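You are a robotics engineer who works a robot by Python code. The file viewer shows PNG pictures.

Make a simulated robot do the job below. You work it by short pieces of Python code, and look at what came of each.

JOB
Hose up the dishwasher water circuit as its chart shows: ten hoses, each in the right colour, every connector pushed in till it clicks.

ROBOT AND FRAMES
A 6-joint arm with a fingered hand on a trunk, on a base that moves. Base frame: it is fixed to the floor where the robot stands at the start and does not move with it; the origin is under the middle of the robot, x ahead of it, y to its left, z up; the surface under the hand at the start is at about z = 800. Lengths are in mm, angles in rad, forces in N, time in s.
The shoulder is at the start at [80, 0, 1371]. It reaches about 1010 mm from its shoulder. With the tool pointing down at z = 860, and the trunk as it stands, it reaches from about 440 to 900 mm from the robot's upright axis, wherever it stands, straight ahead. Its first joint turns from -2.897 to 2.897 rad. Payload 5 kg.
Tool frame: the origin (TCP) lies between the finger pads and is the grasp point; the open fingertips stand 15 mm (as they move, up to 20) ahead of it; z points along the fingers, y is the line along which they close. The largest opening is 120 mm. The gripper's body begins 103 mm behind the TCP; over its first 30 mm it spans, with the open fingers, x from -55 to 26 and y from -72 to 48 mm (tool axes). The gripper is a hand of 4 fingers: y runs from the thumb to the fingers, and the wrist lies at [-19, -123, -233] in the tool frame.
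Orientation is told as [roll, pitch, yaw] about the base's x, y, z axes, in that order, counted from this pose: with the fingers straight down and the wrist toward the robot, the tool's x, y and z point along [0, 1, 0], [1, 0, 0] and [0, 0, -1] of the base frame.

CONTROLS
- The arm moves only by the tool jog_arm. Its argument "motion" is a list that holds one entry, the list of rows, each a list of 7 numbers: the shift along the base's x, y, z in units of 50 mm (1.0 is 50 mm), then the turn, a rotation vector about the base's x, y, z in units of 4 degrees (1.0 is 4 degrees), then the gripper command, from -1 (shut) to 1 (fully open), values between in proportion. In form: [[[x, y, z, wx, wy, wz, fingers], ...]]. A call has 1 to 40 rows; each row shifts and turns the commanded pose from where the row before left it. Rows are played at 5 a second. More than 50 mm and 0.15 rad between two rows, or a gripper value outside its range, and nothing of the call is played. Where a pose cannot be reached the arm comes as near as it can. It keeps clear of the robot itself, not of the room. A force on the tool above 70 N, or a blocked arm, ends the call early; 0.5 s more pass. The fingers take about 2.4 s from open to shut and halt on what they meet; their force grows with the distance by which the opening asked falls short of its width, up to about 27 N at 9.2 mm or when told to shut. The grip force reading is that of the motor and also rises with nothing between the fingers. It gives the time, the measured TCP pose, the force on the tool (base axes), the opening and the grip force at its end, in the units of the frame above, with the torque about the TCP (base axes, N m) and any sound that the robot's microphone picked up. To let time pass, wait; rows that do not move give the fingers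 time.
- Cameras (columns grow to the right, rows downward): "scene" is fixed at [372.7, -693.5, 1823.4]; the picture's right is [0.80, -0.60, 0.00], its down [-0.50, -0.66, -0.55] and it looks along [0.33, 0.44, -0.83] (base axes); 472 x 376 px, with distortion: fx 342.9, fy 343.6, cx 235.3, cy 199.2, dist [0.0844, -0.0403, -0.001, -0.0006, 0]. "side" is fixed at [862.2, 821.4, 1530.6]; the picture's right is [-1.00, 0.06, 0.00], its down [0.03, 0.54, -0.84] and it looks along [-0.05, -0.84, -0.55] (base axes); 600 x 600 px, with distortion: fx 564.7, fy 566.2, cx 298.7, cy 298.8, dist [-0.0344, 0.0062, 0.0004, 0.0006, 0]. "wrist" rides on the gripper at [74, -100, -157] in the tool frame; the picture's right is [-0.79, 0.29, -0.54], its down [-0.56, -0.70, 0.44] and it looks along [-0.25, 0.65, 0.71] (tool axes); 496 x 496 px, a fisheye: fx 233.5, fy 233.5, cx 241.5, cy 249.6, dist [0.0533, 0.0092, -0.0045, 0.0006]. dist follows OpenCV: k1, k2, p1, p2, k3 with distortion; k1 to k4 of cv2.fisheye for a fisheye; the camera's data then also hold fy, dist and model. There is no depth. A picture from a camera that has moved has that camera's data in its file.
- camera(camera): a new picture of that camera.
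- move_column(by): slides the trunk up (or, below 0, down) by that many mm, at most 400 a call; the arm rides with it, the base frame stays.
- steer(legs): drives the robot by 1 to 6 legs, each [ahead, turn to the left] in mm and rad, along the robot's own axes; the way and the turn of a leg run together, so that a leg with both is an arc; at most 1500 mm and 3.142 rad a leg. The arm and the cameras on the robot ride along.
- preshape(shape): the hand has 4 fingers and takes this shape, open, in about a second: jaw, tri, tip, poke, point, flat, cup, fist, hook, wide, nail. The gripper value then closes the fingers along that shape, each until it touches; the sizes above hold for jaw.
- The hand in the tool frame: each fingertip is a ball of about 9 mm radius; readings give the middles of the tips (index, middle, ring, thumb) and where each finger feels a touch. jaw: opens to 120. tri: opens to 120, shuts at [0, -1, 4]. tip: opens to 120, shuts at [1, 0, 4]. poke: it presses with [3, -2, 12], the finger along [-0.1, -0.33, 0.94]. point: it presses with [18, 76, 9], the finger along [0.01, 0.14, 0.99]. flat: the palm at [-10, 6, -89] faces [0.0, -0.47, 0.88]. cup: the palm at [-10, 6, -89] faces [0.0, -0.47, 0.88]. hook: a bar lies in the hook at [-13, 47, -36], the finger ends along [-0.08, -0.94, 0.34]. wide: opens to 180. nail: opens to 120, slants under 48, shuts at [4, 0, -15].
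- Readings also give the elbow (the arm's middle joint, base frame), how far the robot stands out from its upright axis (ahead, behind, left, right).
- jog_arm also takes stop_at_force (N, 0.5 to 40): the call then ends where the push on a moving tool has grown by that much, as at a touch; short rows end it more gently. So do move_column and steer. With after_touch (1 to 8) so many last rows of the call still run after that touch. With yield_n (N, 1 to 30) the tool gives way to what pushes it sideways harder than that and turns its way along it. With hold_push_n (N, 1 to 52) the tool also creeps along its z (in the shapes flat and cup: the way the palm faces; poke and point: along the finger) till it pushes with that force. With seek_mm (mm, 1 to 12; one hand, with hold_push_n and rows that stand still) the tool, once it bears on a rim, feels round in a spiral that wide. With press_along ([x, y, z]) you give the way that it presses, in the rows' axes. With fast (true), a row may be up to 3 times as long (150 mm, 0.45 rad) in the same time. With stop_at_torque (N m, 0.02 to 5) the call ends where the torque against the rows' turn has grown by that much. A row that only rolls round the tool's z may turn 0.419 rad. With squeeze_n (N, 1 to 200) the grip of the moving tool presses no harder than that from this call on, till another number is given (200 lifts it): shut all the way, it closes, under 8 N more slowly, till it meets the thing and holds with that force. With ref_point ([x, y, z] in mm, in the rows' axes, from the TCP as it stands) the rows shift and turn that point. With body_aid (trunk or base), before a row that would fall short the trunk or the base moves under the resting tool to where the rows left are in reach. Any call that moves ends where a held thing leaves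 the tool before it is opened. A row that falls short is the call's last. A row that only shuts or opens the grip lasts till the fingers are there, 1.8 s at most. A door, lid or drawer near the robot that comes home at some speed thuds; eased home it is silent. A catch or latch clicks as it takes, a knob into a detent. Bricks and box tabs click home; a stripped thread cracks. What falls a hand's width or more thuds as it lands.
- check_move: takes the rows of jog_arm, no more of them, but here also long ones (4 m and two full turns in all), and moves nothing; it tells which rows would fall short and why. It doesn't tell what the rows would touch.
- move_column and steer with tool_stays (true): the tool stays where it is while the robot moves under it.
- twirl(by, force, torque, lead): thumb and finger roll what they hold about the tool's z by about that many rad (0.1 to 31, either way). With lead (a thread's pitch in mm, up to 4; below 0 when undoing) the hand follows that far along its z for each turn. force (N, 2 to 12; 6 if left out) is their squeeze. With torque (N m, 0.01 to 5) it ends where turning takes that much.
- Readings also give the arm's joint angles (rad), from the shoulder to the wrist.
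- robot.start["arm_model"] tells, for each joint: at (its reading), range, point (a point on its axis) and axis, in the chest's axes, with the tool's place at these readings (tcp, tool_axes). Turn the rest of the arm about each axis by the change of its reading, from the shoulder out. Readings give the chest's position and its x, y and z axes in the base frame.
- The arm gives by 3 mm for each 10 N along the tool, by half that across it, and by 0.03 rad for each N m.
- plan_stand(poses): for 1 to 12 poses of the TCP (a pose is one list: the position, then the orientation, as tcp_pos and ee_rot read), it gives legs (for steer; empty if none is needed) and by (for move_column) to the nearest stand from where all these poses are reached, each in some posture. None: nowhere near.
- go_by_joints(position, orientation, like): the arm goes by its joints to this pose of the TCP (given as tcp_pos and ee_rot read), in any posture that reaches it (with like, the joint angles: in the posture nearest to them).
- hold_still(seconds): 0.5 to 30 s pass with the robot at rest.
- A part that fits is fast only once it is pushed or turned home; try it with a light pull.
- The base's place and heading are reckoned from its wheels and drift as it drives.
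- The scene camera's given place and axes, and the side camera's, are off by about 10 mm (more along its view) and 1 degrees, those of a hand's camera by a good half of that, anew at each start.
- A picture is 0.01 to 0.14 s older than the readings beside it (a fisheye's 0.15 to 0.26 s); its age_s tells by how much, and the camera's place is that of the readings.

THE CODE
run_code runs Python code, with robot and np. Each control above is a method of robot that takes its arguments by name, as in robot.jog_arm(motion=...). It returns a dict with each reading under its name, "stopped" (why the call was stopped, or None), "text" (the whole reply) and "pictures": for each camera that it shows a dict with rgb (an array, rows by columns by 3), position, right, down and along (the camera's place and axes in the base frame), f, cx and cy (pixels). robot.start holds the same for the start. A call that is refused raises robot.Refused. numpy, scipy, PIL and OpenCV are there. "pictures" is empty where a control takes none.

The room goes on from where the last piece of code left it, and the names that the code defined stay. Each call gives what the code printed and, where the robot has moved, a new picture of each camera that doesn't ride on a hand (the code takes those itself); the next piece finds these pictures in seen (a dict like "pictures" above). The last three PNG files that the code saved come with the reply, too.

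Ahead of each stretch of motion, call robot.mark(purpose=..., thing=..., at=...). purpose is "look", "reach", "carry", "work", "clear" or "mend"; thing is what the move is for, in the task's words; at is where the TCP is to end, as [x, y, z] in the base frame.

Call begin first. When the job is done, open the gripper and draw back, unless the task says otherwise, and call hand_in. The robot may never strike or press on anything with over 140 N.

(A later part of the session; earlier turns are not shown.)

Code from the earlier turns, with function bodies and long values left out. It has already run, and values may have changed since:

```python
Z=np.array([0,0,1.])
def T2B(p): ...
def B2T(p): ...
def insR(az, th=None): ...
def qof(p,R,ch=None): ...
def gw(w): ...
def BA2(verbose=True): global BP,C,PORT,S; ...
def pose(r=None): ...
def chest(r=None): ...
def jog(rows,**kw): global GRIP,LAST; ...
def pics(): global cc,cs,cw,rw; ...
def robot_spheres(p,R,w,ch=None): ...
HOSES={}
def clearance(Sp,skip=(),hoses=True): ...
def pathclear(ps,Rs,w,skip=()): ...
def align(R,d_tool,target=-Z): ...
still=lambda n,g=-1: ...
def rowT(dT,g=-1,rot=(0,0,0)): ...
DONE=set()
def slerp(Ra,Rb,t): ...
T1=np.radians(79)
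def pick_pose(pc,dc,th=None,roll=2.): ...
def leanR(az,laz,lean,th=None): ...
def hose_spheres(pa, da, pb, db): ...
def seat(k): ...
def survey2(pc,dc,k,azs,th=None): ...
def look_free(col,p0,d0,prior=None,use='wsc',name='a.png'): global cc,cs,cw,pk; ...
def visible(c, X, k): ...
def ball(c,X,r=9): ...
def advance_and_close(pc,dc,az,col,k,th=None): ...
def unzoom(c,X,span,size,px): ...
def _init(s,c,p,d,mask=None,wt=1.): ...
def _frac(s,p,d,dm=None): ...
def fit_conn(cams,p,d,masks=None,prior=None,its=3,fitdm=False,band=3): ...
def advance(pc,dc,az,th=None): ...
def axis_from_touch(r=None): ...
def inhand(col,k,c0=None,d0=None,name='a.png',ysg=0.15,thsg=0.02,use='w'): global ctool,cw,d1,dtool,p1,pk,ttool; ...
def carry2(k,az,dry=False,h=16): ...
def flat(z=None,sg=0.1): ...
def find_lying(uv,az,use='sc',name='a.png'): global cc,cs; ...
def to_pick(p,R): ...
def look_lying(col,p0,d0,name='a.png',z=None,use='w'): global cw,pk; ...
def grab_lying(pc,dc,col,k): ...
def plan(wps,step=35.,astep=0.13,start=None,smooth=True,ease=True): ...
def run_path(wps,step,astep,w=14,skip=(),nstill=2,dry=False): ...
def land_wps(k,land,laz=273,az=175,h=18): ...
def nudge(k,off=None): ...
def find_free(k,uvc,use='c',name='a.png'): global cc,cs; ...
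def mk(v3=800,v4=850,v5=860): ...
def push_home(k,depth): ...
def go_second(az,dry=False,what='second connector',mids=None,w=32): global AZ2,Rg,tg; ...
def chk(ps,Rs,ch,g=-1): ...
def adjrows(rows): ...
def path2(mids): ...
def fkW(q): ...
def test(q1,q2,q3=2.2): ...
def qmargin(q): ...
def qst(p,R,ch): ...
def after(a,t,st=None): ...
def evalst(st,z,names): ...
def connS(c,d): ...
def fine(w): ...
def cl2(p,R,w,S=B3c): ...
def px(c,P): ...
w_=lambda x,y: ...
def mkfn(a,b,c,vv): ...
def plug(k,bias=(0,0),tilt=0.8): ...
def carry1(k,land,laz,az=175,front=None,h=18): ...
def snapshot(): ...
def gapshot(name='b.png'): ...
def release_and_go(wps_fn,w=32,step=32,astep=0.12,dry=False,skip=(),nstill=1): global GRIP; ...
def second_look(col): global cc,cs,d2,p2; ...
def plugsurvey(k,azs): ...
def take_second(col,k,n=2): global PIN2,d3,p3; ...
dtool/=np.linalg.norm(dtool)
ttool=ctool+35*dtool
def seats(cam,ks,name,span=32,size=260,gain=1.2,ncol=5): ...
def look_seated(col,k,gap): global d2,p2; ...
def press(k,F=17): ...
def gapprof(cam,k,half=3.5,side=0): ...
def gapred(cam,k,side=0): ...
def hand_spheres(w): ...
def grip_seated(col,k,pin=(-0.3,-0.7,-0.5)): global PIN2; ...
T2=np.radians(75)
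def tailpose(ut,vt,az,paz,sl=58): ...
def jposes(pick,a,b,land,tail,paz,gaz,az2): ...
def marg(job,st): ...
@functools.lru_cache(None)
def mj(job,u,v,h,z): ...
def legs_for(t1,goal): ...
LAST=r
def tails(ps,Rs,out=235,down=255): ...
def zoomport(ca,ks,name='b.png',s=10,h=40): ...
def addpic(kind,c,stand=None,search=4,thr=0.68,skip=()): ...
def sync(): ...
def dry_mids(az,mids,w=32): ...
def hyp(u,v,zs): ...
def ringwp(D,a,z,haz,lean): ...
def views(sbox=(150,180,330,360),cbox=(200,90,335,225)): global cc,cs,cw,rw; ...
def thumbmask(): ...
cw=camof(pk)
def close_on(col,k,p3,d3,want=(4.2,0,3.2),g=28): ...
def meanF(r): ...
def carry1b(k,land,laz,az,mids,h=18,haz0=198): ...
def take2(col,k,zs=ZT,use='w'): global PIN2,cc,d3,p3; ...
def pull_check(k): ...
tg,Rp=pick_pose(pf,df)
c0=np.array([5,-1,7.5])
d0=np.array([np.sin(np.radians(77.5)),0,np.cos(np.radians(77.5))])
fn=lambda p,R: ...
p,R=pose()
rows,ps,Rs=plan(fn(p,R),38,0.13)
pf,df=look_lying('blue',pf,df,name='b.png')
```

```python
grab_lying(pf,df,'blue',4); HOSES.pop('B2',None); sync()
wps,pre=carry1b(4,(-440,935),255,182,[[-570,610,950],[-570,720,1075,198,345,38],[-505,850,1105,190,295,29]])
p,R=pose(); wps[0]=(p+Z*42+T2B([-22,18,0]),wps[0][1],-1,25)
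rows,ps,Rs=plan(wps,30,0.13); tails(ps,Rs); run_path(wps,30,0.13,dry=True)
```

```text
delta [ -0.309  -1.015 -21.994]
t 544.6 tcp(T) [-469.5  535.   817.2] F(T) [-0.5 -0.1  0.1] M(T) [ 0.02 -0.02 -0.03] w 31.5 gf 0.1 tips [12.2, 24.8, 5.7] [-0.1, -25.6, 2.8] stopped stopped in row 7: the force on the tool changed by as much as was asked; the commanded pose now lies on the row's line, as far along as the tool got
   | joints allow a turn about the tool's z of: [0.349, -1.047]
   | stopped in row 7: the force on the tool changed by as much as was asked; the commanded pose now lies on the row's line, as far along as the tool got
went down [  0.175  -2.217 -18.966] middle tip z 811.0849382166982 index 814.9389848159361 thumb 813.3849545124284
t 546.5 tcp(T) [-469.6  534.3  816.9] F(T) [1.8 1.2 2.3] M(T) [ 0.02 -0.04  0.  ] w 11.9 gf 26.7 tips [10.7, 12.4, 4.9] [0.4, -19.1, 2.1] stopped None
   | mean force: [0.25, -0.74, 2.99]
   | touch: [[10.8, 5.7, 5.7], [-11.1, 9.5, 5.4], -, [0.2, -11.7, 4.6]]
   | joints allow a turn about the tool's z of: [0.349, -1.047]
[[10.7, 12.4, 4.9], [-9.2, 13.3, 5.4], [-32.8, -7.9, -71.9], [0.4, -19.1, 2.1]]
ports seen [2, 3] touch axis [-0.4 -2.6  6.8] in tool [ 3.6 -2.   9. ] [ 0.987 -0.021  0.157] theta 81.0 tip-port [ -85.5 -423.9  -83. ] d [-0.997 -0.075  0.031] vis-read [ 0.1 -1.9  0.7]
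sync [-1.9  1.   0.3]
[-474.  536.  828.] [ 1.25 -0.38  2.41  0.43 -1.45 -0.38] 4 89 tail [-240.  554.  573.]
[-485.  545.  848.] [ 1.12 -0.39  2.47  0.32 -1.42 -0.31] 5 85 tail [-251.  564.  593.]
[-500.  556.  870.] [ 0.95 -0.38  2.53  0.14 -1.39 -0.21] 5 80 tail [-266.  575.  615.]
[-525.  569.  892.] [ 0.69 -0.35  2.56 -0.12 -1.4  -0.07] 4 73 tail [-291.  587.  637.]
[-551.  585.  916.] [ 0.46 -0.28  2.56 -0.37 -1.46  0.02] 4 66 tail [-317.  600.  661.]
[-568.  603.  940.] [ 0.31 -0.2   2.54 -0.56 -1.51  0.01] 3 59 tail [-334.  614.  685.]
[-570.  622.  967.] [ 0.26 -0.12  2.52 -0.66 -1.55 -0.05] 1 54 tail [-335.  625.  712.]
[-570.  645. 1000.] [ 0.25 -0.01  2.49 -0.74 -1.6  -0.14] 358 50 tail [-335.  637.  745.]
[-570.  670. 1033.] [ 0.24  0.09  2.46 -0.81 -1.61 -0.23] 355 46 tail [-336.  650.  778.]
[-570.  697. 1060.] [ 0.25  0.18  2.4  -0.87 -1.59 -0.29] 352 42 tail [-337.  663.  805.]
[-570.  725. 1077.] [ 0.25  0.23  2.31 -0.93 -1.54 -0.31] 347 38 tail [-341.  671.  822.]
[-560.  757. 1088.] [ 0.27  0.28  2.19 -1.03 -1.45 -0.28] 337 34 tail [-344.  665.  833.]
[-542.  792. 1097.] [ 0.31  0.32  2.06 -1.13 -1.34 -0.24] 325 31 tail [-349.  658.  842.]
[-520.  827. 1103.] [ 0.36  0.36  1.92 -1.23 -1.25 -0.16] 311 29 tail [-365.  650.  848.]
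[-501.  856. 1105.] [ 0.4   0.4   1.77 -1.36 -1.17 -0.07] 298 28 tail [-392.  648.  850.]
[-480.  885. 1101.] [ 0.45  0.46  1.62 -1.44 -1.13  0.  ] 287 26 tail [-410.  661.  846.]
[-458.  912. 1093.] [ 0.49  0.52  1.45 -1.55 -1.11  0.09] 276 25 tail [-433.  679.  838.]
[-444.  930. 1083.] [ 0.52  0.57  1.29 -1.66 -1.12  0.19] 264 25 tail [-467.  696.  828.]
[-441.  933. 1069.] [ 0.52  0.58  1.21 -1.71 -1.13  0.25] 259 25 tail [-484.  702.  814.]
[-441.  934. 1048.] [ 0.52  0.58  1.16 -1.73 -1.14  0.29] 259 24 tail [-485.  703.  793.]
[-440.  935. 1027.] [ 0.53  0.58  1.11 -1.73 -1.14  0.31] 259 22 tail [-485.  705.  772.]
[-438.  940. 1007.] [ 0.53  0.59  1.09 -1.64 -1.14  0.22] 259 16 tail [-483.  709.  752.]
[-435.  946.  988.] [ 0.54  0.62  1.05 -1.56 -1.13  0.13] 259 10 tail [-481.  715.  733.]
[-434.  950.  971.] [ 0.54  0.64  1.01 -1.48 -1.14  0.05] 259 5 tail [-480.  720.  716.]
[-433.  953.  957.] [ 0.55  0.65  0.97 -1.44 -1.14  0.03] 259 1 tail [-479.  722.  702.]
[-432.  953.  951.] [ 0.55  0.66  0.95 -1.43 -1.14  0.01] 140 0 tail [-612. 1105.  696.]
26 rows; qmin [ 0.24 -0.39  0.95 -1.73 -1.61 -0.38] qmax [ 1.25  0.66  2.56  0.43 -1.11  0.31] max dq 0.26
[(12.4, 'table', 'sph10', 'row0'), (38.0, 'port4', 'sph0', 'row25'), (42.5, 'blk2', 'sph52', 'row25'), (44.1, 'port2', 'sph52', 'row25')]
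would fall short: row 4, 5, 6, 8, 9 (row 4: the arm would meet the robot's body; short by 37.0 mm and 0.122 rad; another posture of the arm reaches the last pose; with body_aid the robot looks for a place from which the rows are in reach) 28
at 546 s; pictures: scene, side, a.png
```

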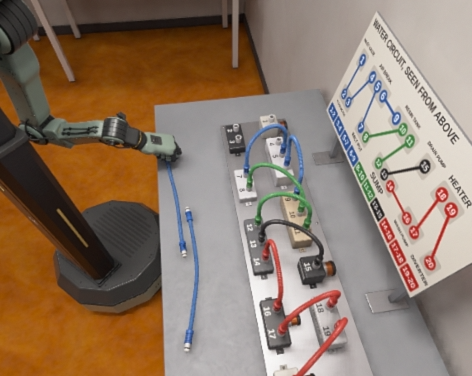

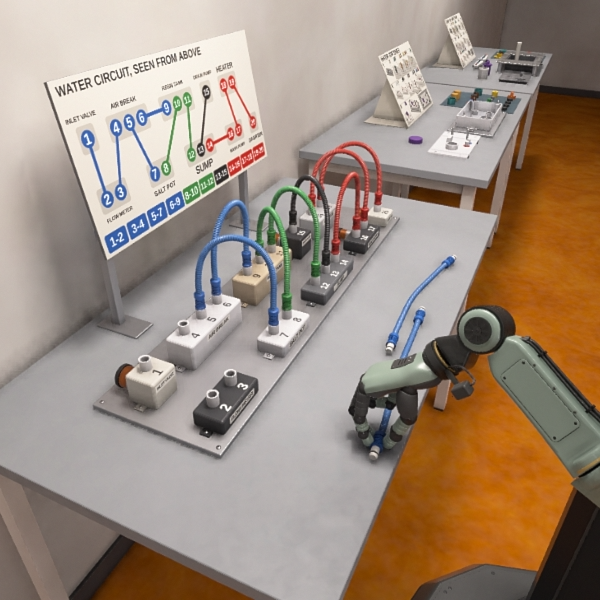

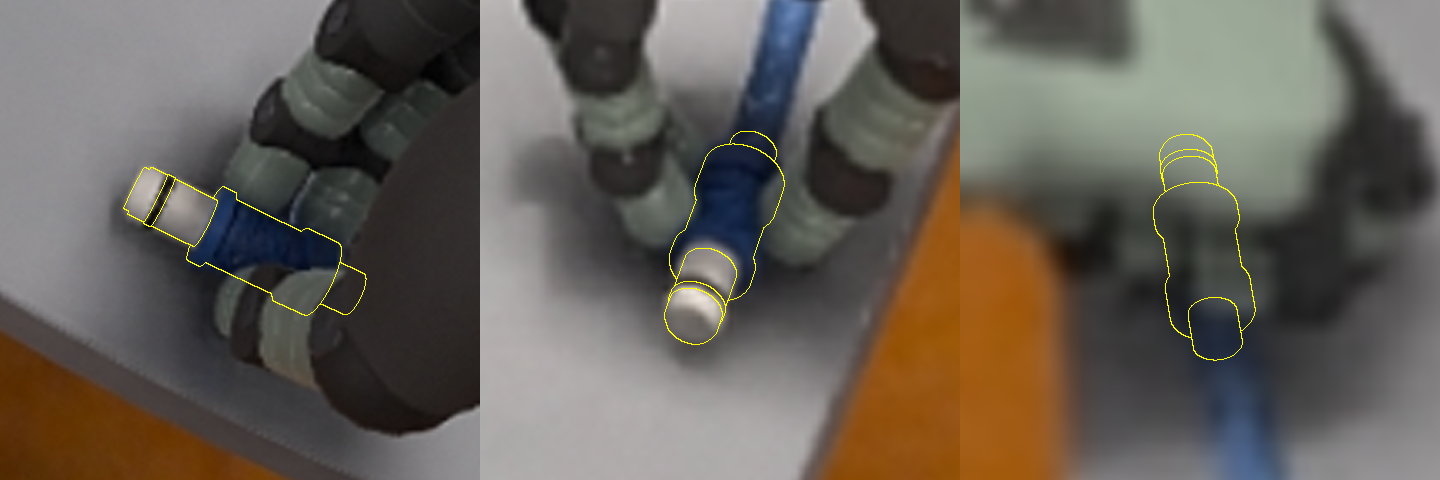

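```python
p,R=pose(); az=182; Ri=align(insR(az,T1),dtool); pre=PORT[4]+Z*18-Ri@ttool; Rl=leanR(az,256,25)
def mk(m):
    return [(p+Z*42+T2B([12,12,0]),slerp(R,leanR(190,0,55),.25),-1,25)]+[(T2B(x[:3]),leanR(*x[3:]),-1,36) for x in m]+[(T2B([-442,932,1078]),leanR(az,257,27),-1,30),
            (T2B([-440,935,1030]),Rl,-1,20),(pre+(T2B([-440,935,0])-pre)*[.2,.2,0]+Z*22,slerp(Rl,Ri,0.78),-1,20),(pre,Ri,-1,14)]
wps=mk([[-415,595,965,184,355,55],[-395,640,1075,180,342,36],[-430,760,1108,184,310,30],[-445,860,1106,184,278,28]])
rows,ps,Rs=plan(wps,30,0.13); tails(ps,Rs); run_path(wps,30,0.13,dry=True)
```

```text
[-467.  535.  829.] [ 1.27 -0.37  2.41  0.44 -1.47 -0.4 ] 4 89 tail [-232.  552.  574.]
[-460.  542.  852.] [ 1.22 -0.35  2.47  0.35 -1.5  -0.37] 4 84 tail [-225.  559.  597.]
[-451.  552.  878.] [ 1.12 -0.32  2.54  0.2  -1.52 -0.32] 3 78 tail [-216.  564.  623.]
[-438.  565.  906.] [ 1.02 -0.26  2.58  0.03 -1.57 -0.29] 1 71 tail [-203.  570.  651.]
[-425.  581.  936.] [ 0.93 -0.19  2.61 -0.14 -1.62 -0.3 ] 359 64 tail [-190.  577.  681.]
[-415.  595.  966.] [ 0.84 -0.11  2.62 -0.31 -1.67 -0.33] 357 57 tail [-180.  582.  711.]
[-407.  608. 1001.] [ 0.76 -0.01  2.62 -0.46 -1.75 -0.39] 354 51 tail [-173.  582.  746.]
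[-400.  619. 1039.] [ 0.7   0.09  2.62 -0.62 -1.8  -0.48] 351 45 tail [-168.  581.  784.]
[-395.  634. 1069.] [ 0.64  0.17  2.58 -0.76 -1.79 -0.55] 347 39 tail [-167.  579.  814.]
[-397.  655. 1084.] [ 0.59  0.19  2.52 -0.85 -1.7  -0.54] 341 36 tail [-176.  577.  829.]
[-407.  687. 1096.] [ 0.54  0.21  2.42 -0.94 -1.59 -0.48] 333 33 tail [-198.  580.  841.]
[-420.  724. 1105.] [ 0.51  0.24  2.3  -1.02 -1.48 -0.4 ] 324 31 tail [-230.  586.  850.]
[-430.  761. 1108.] [ 0.49  0.27  2.17 -1.11 -1.36 -0.31] 314 30 tail [-266.  593.  853.]
[-437.  796. 1108.] [ 0.48  0.32  2.01 -1.23 -1.27 -0.22] 304 28 tail [-306.  602.  853.]
[-443.  833. 1107.] [ 0.48  0.37  1.84 -1.35 -1.2  -0.12] 292 27 tail [-353.  615.  852.]
[-445.  866. 1106.] [ 0.49  0.43  1.67 -1.47 -1.15 -0.01] 281 27 tail [-400.  635.  851.]
[-444.  901. 1098.] [ 0.51  0.51  1.48 -1.56 -1.13  0.08] 273 26 tail [-432.  666.  843.]
[-443.  928. 1084.] [ 0.52  0.57  1.29 -1.66 -1.13  0.19] 264 25 tail [-465.  694.  829.]
[-442.  933. 1069.] [ 0.52  0.58  1.21 -1.71 -1.13  0.25] 261 25 tail [-480.  701.  814.]
[-441.  934. 1048.] [ 0.52  0.58  1.16 -1.72 -1.14  0.29] 260 24 tail [-481.  702.  793.]
[-440.  935. 1027.] [ 0.53  0.58  1.11 -1.72 -1.14  0.31] 260 23 tail [-481.  704.  772.]
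[-438.  940. 1007.] [ 0.53  0.59  1.09 -1.64 -1.14  0.22] 260 16 tail [-479.  708.  752.]
[-435.  946.  988.] [ 0.54  0.62  1.05 -1.55 -1.13  0.13] 260 10 tail [-477.  715.  733.]
[-434.  950.  971.] [ 0.54  0.64  1.01 -1.48 -1.14  0.05] 260 5 tail [-475.  719.  716.]
[-433.  953.  957.] [ 0.55  0.65  0.97 -1.44 -1.14  0.03] 260 1 tail [-474.  721.  702.]
[-432.  953.  951.] [ 0.55  0.66  0.95 -1.43 -1.14  0.01] 211 0 tail [-634.  832.  696.]
26 rows; qmin [ 0.48 -0.37  0.95 -1.72 -1.8  -0.55] qmax [ 1.27  0.66  2.62  0.44 -1.13  0.31] max dq 0.19
[(13.3, 'table', 'sph10', 'row0'), (38.0, 'port4', 'sph0', 'row25'), (42.5, 'blk2', 'sph52', 'row25'), (44.1, 'port2', 'sph52', 'row25')]
would fall short: row 4, 5, 6, 7, 8, 9 (row 4: joint 3 at its end (1 is at the shoulder); short by 8.0 mm and 0.035 rad; another posture of the arm reaches the last pose; with body_aid the robot looks for a place from which the rows are in reach) 28
at 546 s; pictures: scene, side
```

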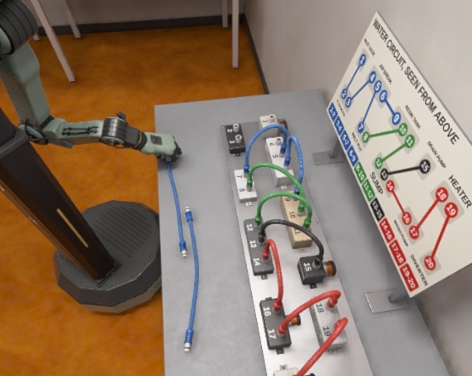

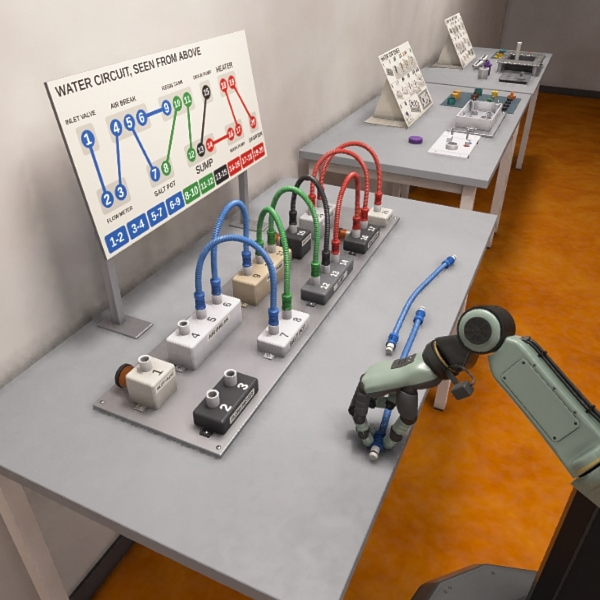

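```python
wps=mk([[-415,618,962,172,345,55],[-395,662,1078,172,334,36],[-430,770,1108,180,306,30],[-445,865,1106,183,277,28]])
wps[0]=(p+Z*40+T2B([12,18,0]),slerp(R,leanR(172,345,55),.25),-1,25)
rows,ps,Rs=plan(wps,30,0.13); tails(ps[:14],Rs[:14]); run_path(wps,30,0.13,dry=True)
```

```text
[-467.  537.  828.] [ 1.25 -0.37  2.41  0.41 -1.47 -0.36] 3 89 tail [-232.  549.  573.]
[-460.  547.  850.] [ 1.17 -0.34  2.47  0.28 -1.5  -0.28] 1 84 tail [-225.  551.  595.]
[-451.  560.  874.] [ 1.05 -0.29  2.51  0.1  -1.55 -0.19] 358 78 tail [-216.  552.  619.]
[-440.  577.  899.] [ 0.94 -0.21  2.54 -0.1  -1.62 -0.14] 355 72 tail [-206.  557.  644.]
[-428.  596.  926.] [ 0.84 -0.11  2.53 -0.28 -1.69 -0.13] 352 65 tail [-195.  562.  671.]
[-417.  614.  954.] [ 0.76 -0.02  2.51 -0.47 -1.75 -0.16] 348 59 tail [-188.  564.  699.]
[-410.  627.  986.] [ 0.7   0.06  2.5  -0.61 -1.8  -0.23] 345 53 tail [-182.  567.  731.]
[-402.  638. 1024.] [ 0.66  0.15  2.49 -0.74 -1.84 -0.34] 343 47 tail [-178.  569.  769.]
[-397.  649. 1059.] [ 0.62  0.23  2.47 -0.86 -1.84 -0.43] 340 42 tail [-176.  569.  804.]
[-395.  665. 1080.] [ 0.58  0.27  2.41 -0.95 -1.78 -0.47] 336 37 tail [-181.  569.  825.]
[-403.  692. 1093.] [ 0.54  0.28  2.34 -1.02 -1.66 -0.43] 329 34 tail [-201.  572.  838.]
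[-417.  728. 1103.] [ 0.5   0.3   2.24 -1.09 -1.54 -0.36] 321 32 tail [-233.  580.  848.]
[-429.  764. 1108.] [ 0.48  0.32  2.11 -1.17 -1.42 -0.27] 312 30 tail [-271.  590.  853.]
[-436.  799. 1108.] [ 0.47  0.35  1.97 -1.26 -1.32 -0.19] 303 28 tail [-310.  601.  853.]
26 rows; qmin [ 0.47 -0.37  0.95 -1.72 -1.84 -0.47] qmax [ 1.25  0.66  2.54  0.41 -1.13  0.31] max dq 0.19
[(12.6, 'table', 'sph10', 'row0'), (38.0, 'port4', 'sph0', 'row25'), (42.5, 'blk2', 'sph52', 'row25'), (44.1, 'port2', 'sph52', 'row25')]
every row is in reach 28
at 546 s; pictures: scene, side
```

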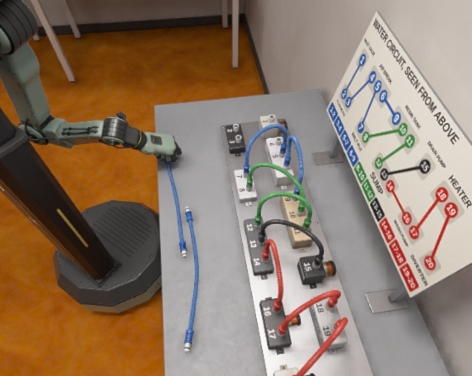

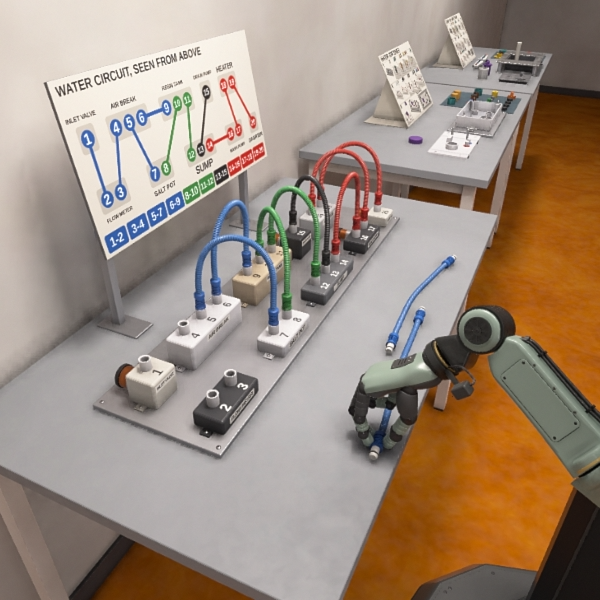

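```python
robot.mark(purpose='carry',thing='blue hose connector to port 4',at=(pre-Z*38).tolist())
r=run_path(wps,30,0.13)
sync(); inhand('blue',4); zoomport(cw,[4,1])
```

```text
26 rows; qmin [ 0.47 -0.37  0.95 -1.72 -1.84 -0.47] qmax [ 1.25  0.66  2.54  0.41 -1.13  0.31] max dq 0.19
[(12.6, 'table', 'sph10', 'row0'), (38.0, 'port4', 'sph0', 'row25'), (42.5, 'blk2', 'sph52', 'row25'), (44.1, 'port2', 'sph52', 'row25')]
every row is in reach 28
t 552.3 tcp(T) [-433.2  956.   950. ] F(T) [-0.   0.4 -0.1] M(T) [0.04 0.02 0.  ] w 11.8 gf 27.1 tips [11.7, 11.9, 3.2] [0.4, -19.1, 2.1] stopped None
   | mean force: [0.18, -0.19, -0.4]
   | touch: [[12.4, 6.1, 6.1], [-9.6, 8.2, 4.3], -, [0.4, -12.5, 5.1]]
   | joints allow a turn about the tool's z of: [0.524, -1.222]
   err(T) [-0.8  2.7 -1.4]
sync [-0.1 -1.6  0.8]
ports seen [4] touch axis [ 0.9 -3.1  7.5] in tool [ 3.7 -2.8  7.2] [ 0.974 -0.046  0.222] theta 77.2 tip-port [ 1.6  0.9 17.2] d [ 0.066 -0.025 -0.998] vis-read [ 0.4 -0.7 -0.5]
at 552 s; pictures: scene, side, a.png, b.png
```

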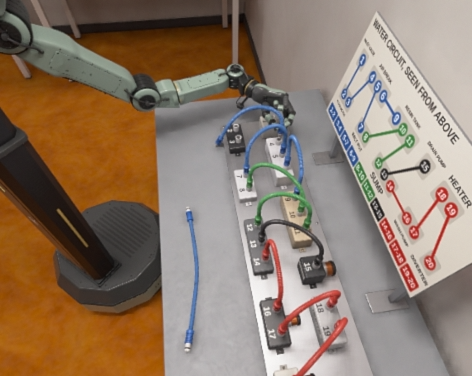

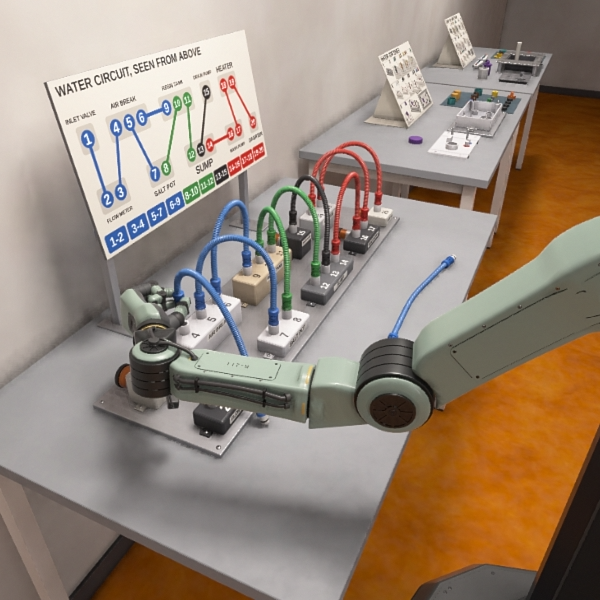

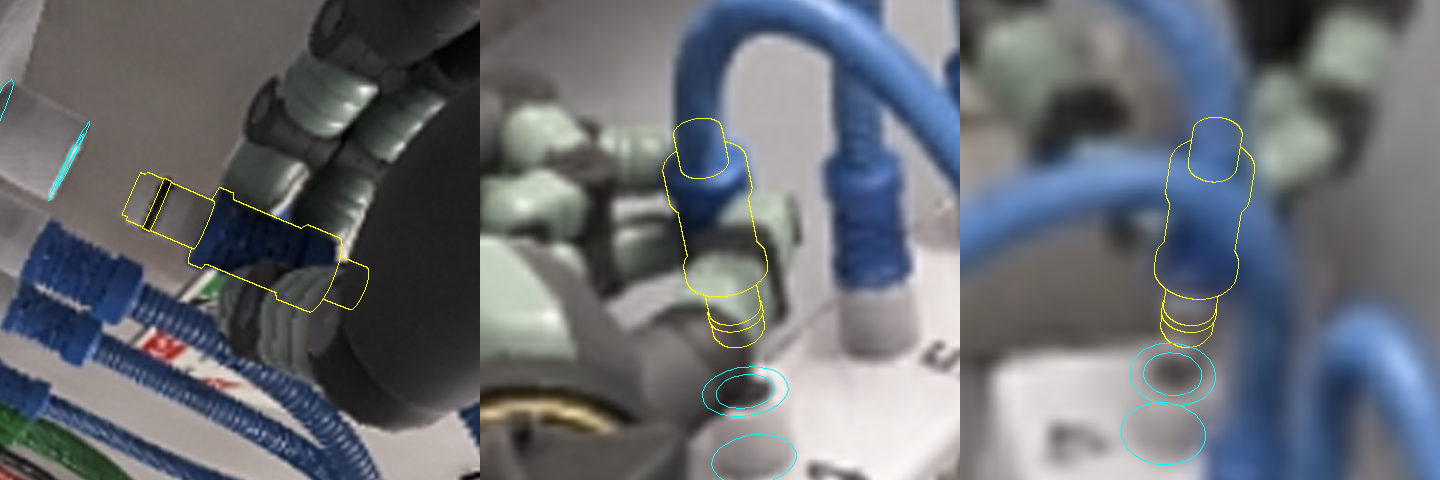

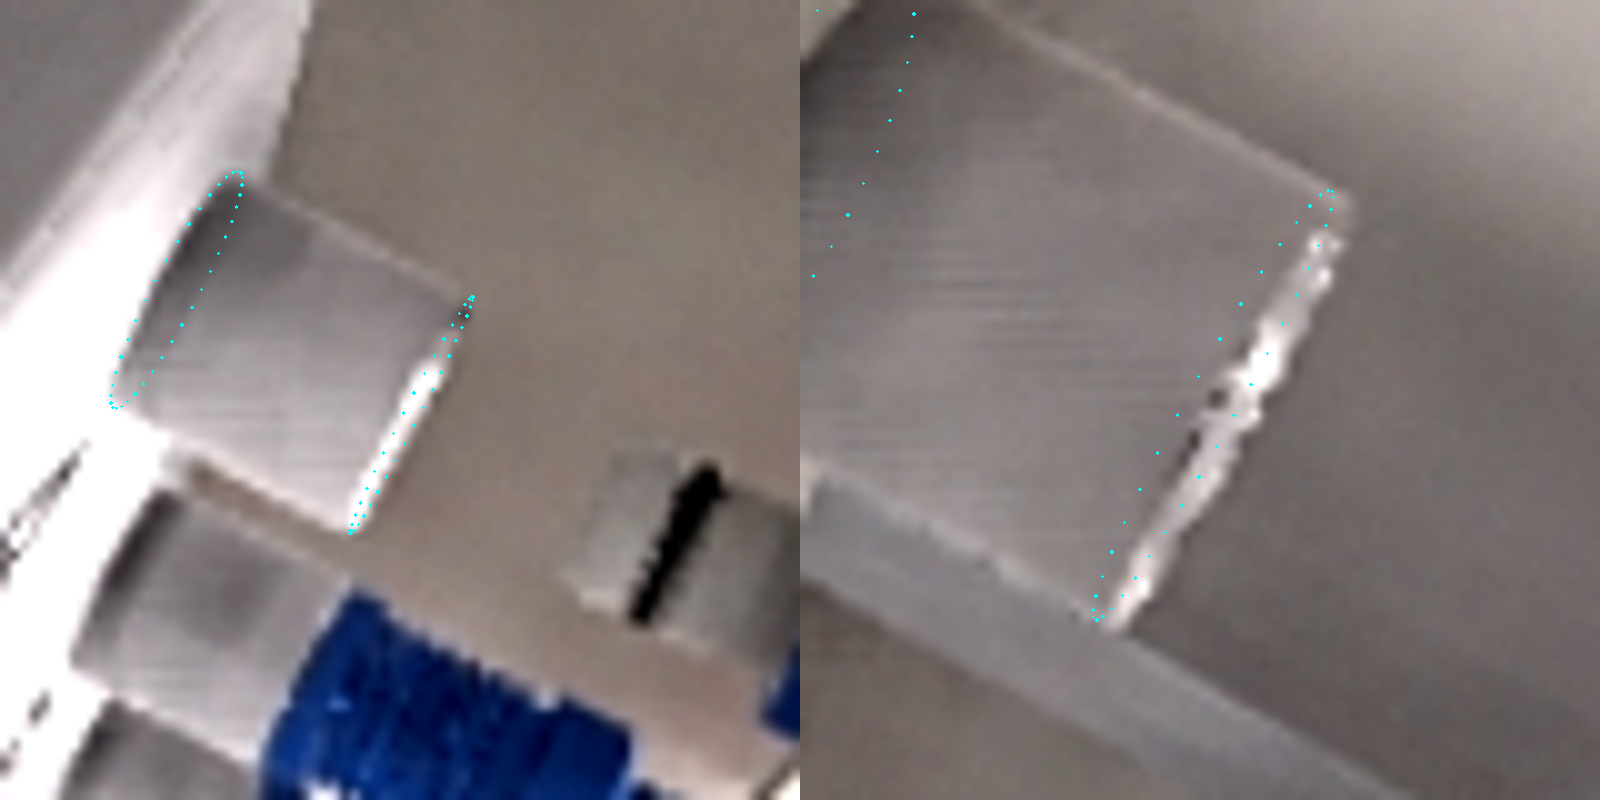

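```python
ok=plug(4,tilt=0.7)
```

```text
t 553.1 tcp(T) [-433.5  955.1  939.4] F(T) [-0.4 -0.5 -0.6] M(T) [ 0.04 -0.03  0.01] w 11.8 gf 27.0 tips [11.7, 11.9, 3.2] [0.4, -19.1, 2.1] stopped None
   | touch: [[12.7, 5.8, 5.4], [-10.1, 8.3, 3.9], -, [0.8, -11.7, 4.9]]
   | joints allow a turn about the tool's z of: [0.524, -1.222]
above rim [-2.1 -0.1  5.3]
t 554.9 tcp(T) [-431.   953.8  927.3] F(T) [-0.8 -0.1 -3.3] M(T) [-0.01  0.05 -0.01] w 11.0 gf 26.4 tips [11.7, 11.9, 3.2] [0.8, -18.2, 3.3] stopped stopped in row 5: the force on the tool changed by as much as was asked; the commanded pose now lies on the row's line, as far along as the tool got
   | touch: [[13.4, 6.7, 5.9], [-12.5, 7.8, 5.2], -, [-0.3, -11.6, 5.0]]
   | joints allow a turn about the tool's z of: [0.524, -1.222]
   | stopped in row 5: the force on the tool changed by as much as was asked; the commanded pose now lies on the row's line, as far along as the tool got
tip [ 0.4 -1.4 -6.8]
t 557.0 tcp(T) [-432.3  953.2  912.3] F(T) [-1.7  2.1 16.1] M(T) [ 0.12 -0.07 -0.03] w 10.6 gf 27.2 tips [11.8, 11.9, 5.2] [-2.6, -18.2, 2.6] stopped None
   | touch: [[13.2, 6.4, 6.0], [-13.3, 9.5, 4.7], -, [-3.2, -12.3, 5.4]]
   | joints allow a turn about the tool's z of: [0.349, -1.047]
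   | heard: snap
push moved [ -1.2  -0.6 -15. ]
t 558.2 tcp(T) [-432.6  954.6  913.9] F(T) [-2.4  1.2 -4. ] M(T) [-0.    0.02  0.02] w 10.5 gf 27.1 tips [11.8, 11.9, 5.2] [0.1, -18.6, 3.2] stopped None
   | mean force: [2.98, 1.54, -2.04]
   | touch: [[12.0, 6.5, 5.7], [-12.2, 9.5, 4.5], -, [-1.1, -12.1, 5.7]]
   | joints allow a turn about the tool's z of: [0.349, -1.047]
pull rose 1.6 F 3.02
t 558.9 tcp(T) [-432.4  954.5  913.6] F(T) [-2.5 -1.2 -4.8] M(T) [-0.09  0.03 -0.02] w 10.8 gf 27.1 tips [10.2, 11.5, 3.8] [0.1, -18.6, 3.2] stopped None
   | mean force: [0.8, 2.3, -4.13]
   | touch: [[10.7, 6.2, 6.3], [-12.3, 7.8, 5.3], -, [-0.8, -11.6, 4.6]]
   | joints allow a turn about the tool's z of: [0.349, -1.222]
pull rose 1.3 F 4.465
t 559.4 tcp(T) [-431.5  953.5  913.7] F(T) [-2.1  0.6  1.9] M(T) [-0.05  0.04  0.  ] w 10.8 gf 27.1 tips [10.2, 11.5, 3.8] [-1.3, -17.9, 3.6] stopped None
   | touch: [[11.0, 7.4, 5.7], [-11.5, 8.0, 5.7], -, [-0.9, -11.6, 3.8]]
   | joints allow a turn about the tool's z of: [0.349, -1.047]
HELD
at 559 s; pictures: scene, side, b.png
```

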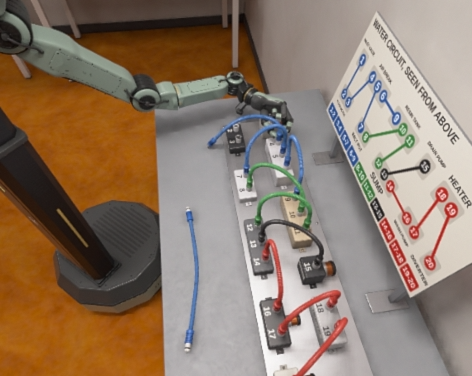

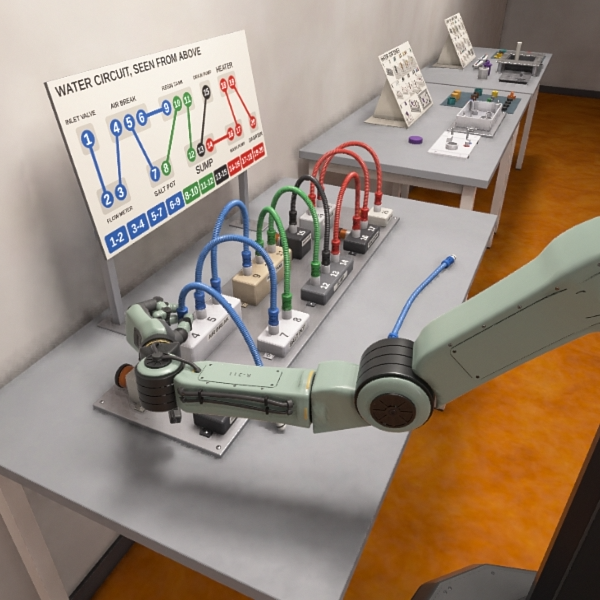

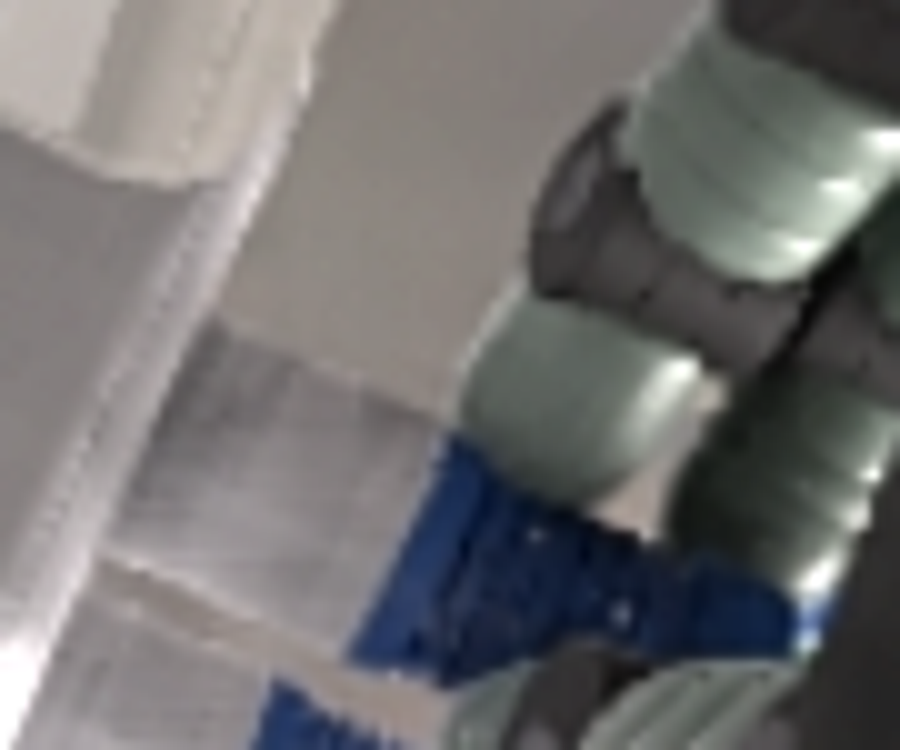

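```python
sync(); p2,d2=find_free(4,(212,142),use='c',name='c.png')
survey2(p2,d2,3,[190,198,206,214,222,230,238,246,254])
for az in (190,200,210,220,230,240,250):
    R_=insR(az,T2); s_=PORT[3]-Z*22.5-R_@(np.array([4.2,0,3])+35*np.array([np.sin(T2),0,np.cos(T2)])); q=qof(s_,R_)
    print(az,clearance(robot_spheres(s_,R_,14),skip=('port3','cur'))[:3],clearance(robot_spheres(s_+Z*3,R_,32),skip=('port3','cur'))[:1],None if q is None else q.round(2))
```

```text
sync [-0.2 -0.8 -1.5]
guess [-503.  713.  833.] 252 64.0
free end [-502.6  710.8  833.8] [-0.141 -0.427 -0.893] 63.0
190 grasp [(0.2, 'blk2', 57), (0.3, 'board', 56)] [ 0.4  0.1  1.8 -0.9 -1.5 -0.5] | plug [(16.8, 'port2', 7), (20.3, 'blk2', 0)] [ 0.4  0.2  1.5 -1.3 -1.2 -0.1]
198 grasp [(3.8, 'board', 56), (4.0, 'blk2', 55)] [ 0.4  0.1  1.9 -0.8 -1.4 -0.6] | plug [(12.1, 'port2', 7), (20.3, 'blk2', 0)] [ 0.4  0.1  1.6 -1.2 -1.  -0.2]
206 grasp [(6.7, 'blk2', 55), (7.9, 'board', 56)] [ 0.5  0.   2.  -0.6 -1.3 -0.7] | plug [(8.6, 'port2', 5), (20.2, 'blk2', 0)] [ 0.5  0.1  1.7 -1.1 -0.9 -0.3]
214 grasp [(9.2, 'table', 0), (10.2, 'blk2', 55)] [ 0.5 -0.1  2.  -0.5 -1.2 -0.8] | plug [(5.9, 'port2', 5), (20.1, 'blk2', 0)] [ 0.6  0.   1.8 -0.9 -0.7 -0.5]
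222 grasp [(10.4, 'table', 0), (11.5, 'cur', 10)] [ 0.6 -0.1  2.1 -0.3 -1.1 -1. ] | plug [(3.7, 'port2', 58), (20.0, 'blk2', 0)] [ 0.6 -0.   1.9 -0.7 -0.6 -0.8]
230 grasp [(11.5, 'cur', 10), (11.8, 'table', 0)] [ 0.7 -0.1  2.1 -0.  -1.1 -1.2] | plug [(3.4, 'port2', 58), (20.0, 'blk2', 0)] [ 0.7 -0.1  1.9 -0.2 -0.5 -1.2]
238 grasp [(11.5, 'cur', 10), (13.2, 'table', 0)] [ 0.8 -0.2  2.1  0.2 -1.1 -1.4] | plug [(2.0, 'port2', 56), (20.0, 'blk2', 0)] [ 0.8 -0.1  1.9  0.3 -0.5 -1.7]
246 grasp [(11.5, 'cur', 10), (14.8, 'table', 0)] [ 0.9 -0.2  2.1  0.5 -1.1 -1.6] | plug [(1.5, 'port2', 56), (20.0, 'blk2', 0)] [ 0.9 -0.1  1.9  0.7 -0.6 -2.1]
254 grasp [(11.5, 'cur', 10), (16.4, 'table', 0)] [ 1.  -0.1  2.1  0.7 -1.2 -1.8] | plug [(1.4, 'port2', 56), (20.0, 'blk2', 0)] [ 1.  -0.   1.9  0.9 -0.7 -2.3]
190 [(11.7, 'port2', 5), (18.1, 'blk2', 0), (32.4, 'table', 52)] [(16.9, 'port2', 7)] [ 0.41  0.22  1.53 -1.26 -1.18 -0.13]
200 [(6.2, 'port2', 5), (18.1, 'blk2', 0), (32.4, 'table', 52)] [(10.9, 'port2', 5)] [ 0.45  0.12  1.66 -1.17 -1.   -0.25]
210 [(3.0, 'port2', 58), (18.1, 'blk2', 0), (32.4, 'table', 52)] [(7.1, 'port2', 5)] [ 0.51  0.04  1.77 -1.02 -0.8  -0.4 ]
220 [(2.2, 'port2', 58), (18.1, 'blk2', 0), (32.4, 'table', 52)] [(4.6, 'port2', 58)] [ 0.6  -0.03  1.84 -0.75 -0.6  -0.67]
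230 [(2.1, 'port2', 58), (18.1, 'blk2', 0), (32.4, 'table', 52)] [(3.2, 'port2', 56)] [ 0.71 -0.08  1.89 -0.26 -0.47 -1.15]
240 [(2.5, 'port2', 58), (18.1, 'blk2', 0), (32.4, 'table', 52)] [(2.2, 'port2', 56)] [ 0.84 -0.09  1.9   0.39 -0.49 -1.8 ]
250 [(5.5, 'port2', 56), (18.1, 'blk2', 0), (32.4, 'table', 52)] [(2.1, 'port2', 56)] [ 0.97 -0.07  1.88  0.84 -0.66 -2.24]
at 559 s; pictures: c.png
```

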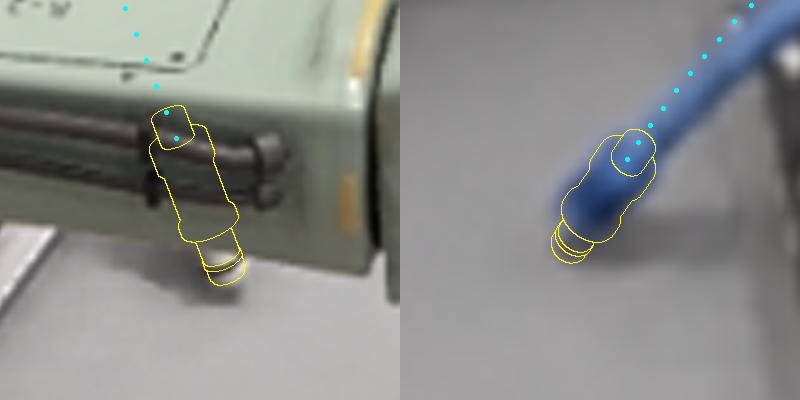

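```python
mids=[([-510,912,962],0.2),([-552,790,938],0.6)]
ps,Rs=dry_mids(216,mids); pc_=pathclear(ps[1:-1],Rs[1:-1],32); print(pc_); assert pc_[0][0]>15
r=go_second(216,what='other end of the blue hose 3-4',mids=mids,w=30)
sync(); second_look('blue')
```

```text
16 rows; qmin [ 0.33 -0.06  0.84 -1.44 -1.43 -0.83] qmax [ 0.53  0.69  2.19 -0.48 -1.14  0.14] max dq 0.2
[(9.1, 'cur', 'sph20', 'row0'), (15.1, 'port4', 'sph0', 'row0'), (19.8, 'port1', 'sph46', 'row0'), (27.8, 'blk2', 'sph55', 'row15')] [-525.  701.  856.] [ 0.72  0.38 -0.58]
[(21.3, 'cur', 'sph10', 'row13'), (36.1, 'port1', 'sph8', 'row0'), (36.2, 'blk2', 'sph55', 'row13'), (36.6, 'port4', 'sph0', 'row0')]
16 rows; qmin [ 0.33 -0.06  0.84 -1.44 -1.43 -0.83] qmax [ 0.53  0.69  2.19 -0.48 -1.14  0.14] max dq 0.19
[(9.0, 'cur', 'sph20', 'row0'), (15.5, 'port4', 'sph0', 'row0'), (20.4, 'port1', 'sph46', 'row0'), (27.8, 'blk2', 'sph55', 'row15')]
every row is in reach
t 561.1 tcp(T) [-430.4  952.9  910.7] F(T) [0.2 0.3 0.5] M(T) [0.   0.   0.02] w 32.5 gf 0.2 tips [11.5, 23.8, 4.5] [0.3, -25.8, 2.6] stopped None
   | joints allow a turn about the tool's z of: [0.349, -1.222]
t 564.8 tcp(T) [-524.   699.9  854.8] F(T) [0.  0.4 0.2] M(T) [0.03 0.01 0.  ] w 32.5 gf 0.1 tips [11.5, 23.8, 4.5] [0.3, -25.8, 2.6] stopped None
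   | mean force: [0.35, -0.14, -0.11]
   | joints allow a turn about the tool's z of: [2.443, -1.047]
   err(T) [ 1.  -1.3 -0.9]
sync [-1.4  1.2  0.5]
ports [] conn [-501.5  709.3  833.3] [-0.178 -0.41  -0.894] in tool [ 3.1  0.2 33.5] [0.97  0.034 0.239] vis-read [0. 0. 0.]
at 565 s; pictures: scene, side, gap.png, a.png
```

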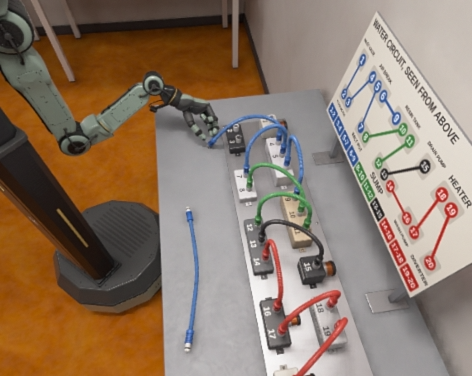

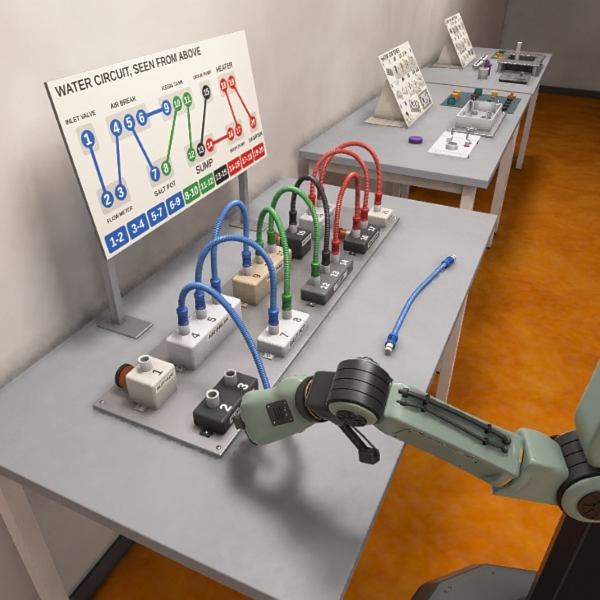

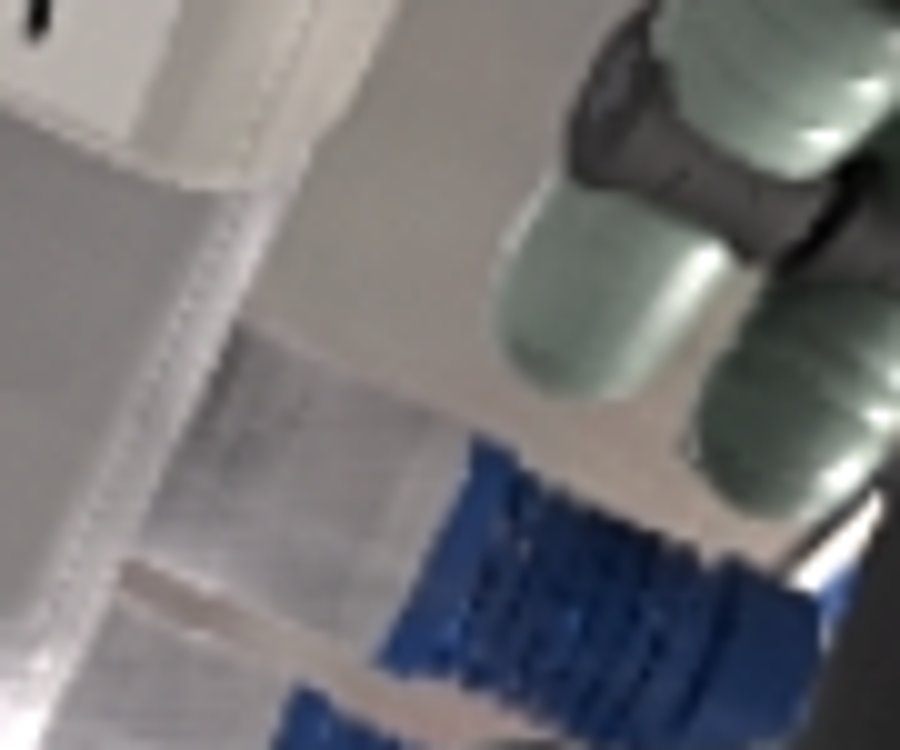

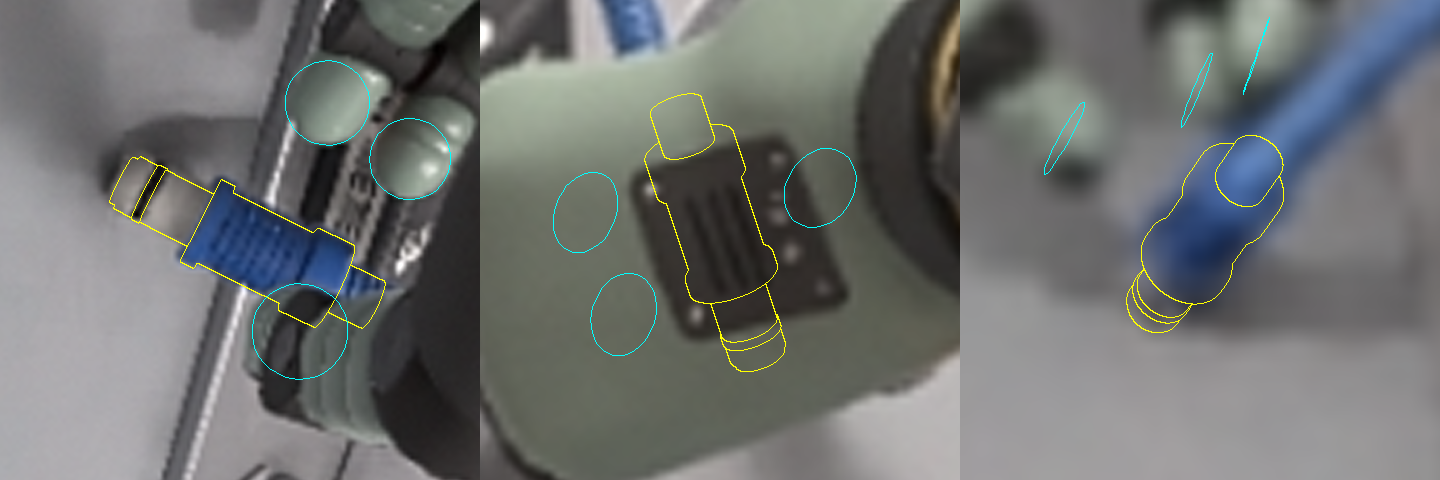

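```python
ok=take2('blue',3); print(ok)
if ok: plugsurvey(3,[180,186,192,198])
```

```text
delta [ 21.94   11.684 -16.597] [ 0.024 -0.031 -0.009]
t 565.9 tcp(T) [-500.9  711.7  837.9] F(T) [-1.2 -0.2  0.2] M(T) [ 0.03 -0.02 -0.01] w 32.5 gf 0.1 tips [11.5, 23.8, 4.5] [0.3, -25.8, 2.6] stopped None
   | joints allow a turn about the tool's z of: [2.618, -1.222]
sync [0.5 1.1 0.4]
ports [] conn [-502.3  709.6  833.3] [-0.213 -0.421 -0.882] in tool [ 5.  -0.3  1.9] [0.976 0.008 0.219] vis-read [0. 0. 0.]
corr [ 0.     0.    -1.164]
t 567.8 tcp(T) [-503.2  711.9  838.9] F(T) [0.4 0.1 0. ] M(T) [-0.   -0.01  0.03] w 13.0 gf 27.1 tips [10.3, 13.9, 5.7] [0.2, -18.7, 3.0] stopped None
   | mean force: [-0.11, 0.06, 0.25]
   | touch: [[10.0, 7.8, 5.7], [-11.2, 10.2, 3.0], -, [0.1, -11.0, 3.7]]
   | joints allow a turn about the tool's z of: [2.618, -1.222]
[[10.3, 13.9, 5.7], [-11.0, 15.4, 4.9], [-32.7, -8.2, -71.8], [0.2, -18.7, 3.0]]
prior d [ 0.974 -0.064  0.218]
sync [-0.6  0.8  0.6]
ports seen [] touch axis [-0.3 -1.2  3.5] in tool [ 5.2 -1.2  5.2] [ 0.983 -0.058  0.175] theta 79.9 tip-port [ -25.1 -119.5  -62.5] d [-0.206 -0.491 -0.847] vis-read [-0.  0.  0.]
True
180 [(12.5, 'table', 52), (18.5, 'port2', 5), (20.5, 'blk2', 0)] [(15.5, 'table', 52)] [ 0.37  0.34  1.29 -1.45 -1.34  0.07]
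186 [(12.5, 'table', 52), (14.2, 'port2', 5), (20.5, 'blk2', 0)] [(15.5, 'table', 52)] [ 0.38  0.27  1.4  -1.43 -1.23  0.02]
192 [(10.2, 'port2', 5), (12.5, 'table', 52), (20.5, 'blk2', 0)] [(14.4, 'port2', 7)] [ 0.4   0.2   1.49 -1.4  -1.12 -0.03]
198 [(6.9, 'port2', 5), (12.5, 'table', 52), (20.5, 'blk2', 0)] [(11.1, 'port2', 7)] [ 0.42  0.13  1.58 -1.35 -1.   -0.08]
at 568 s; pictures: scene, side, c.png, a.png
```

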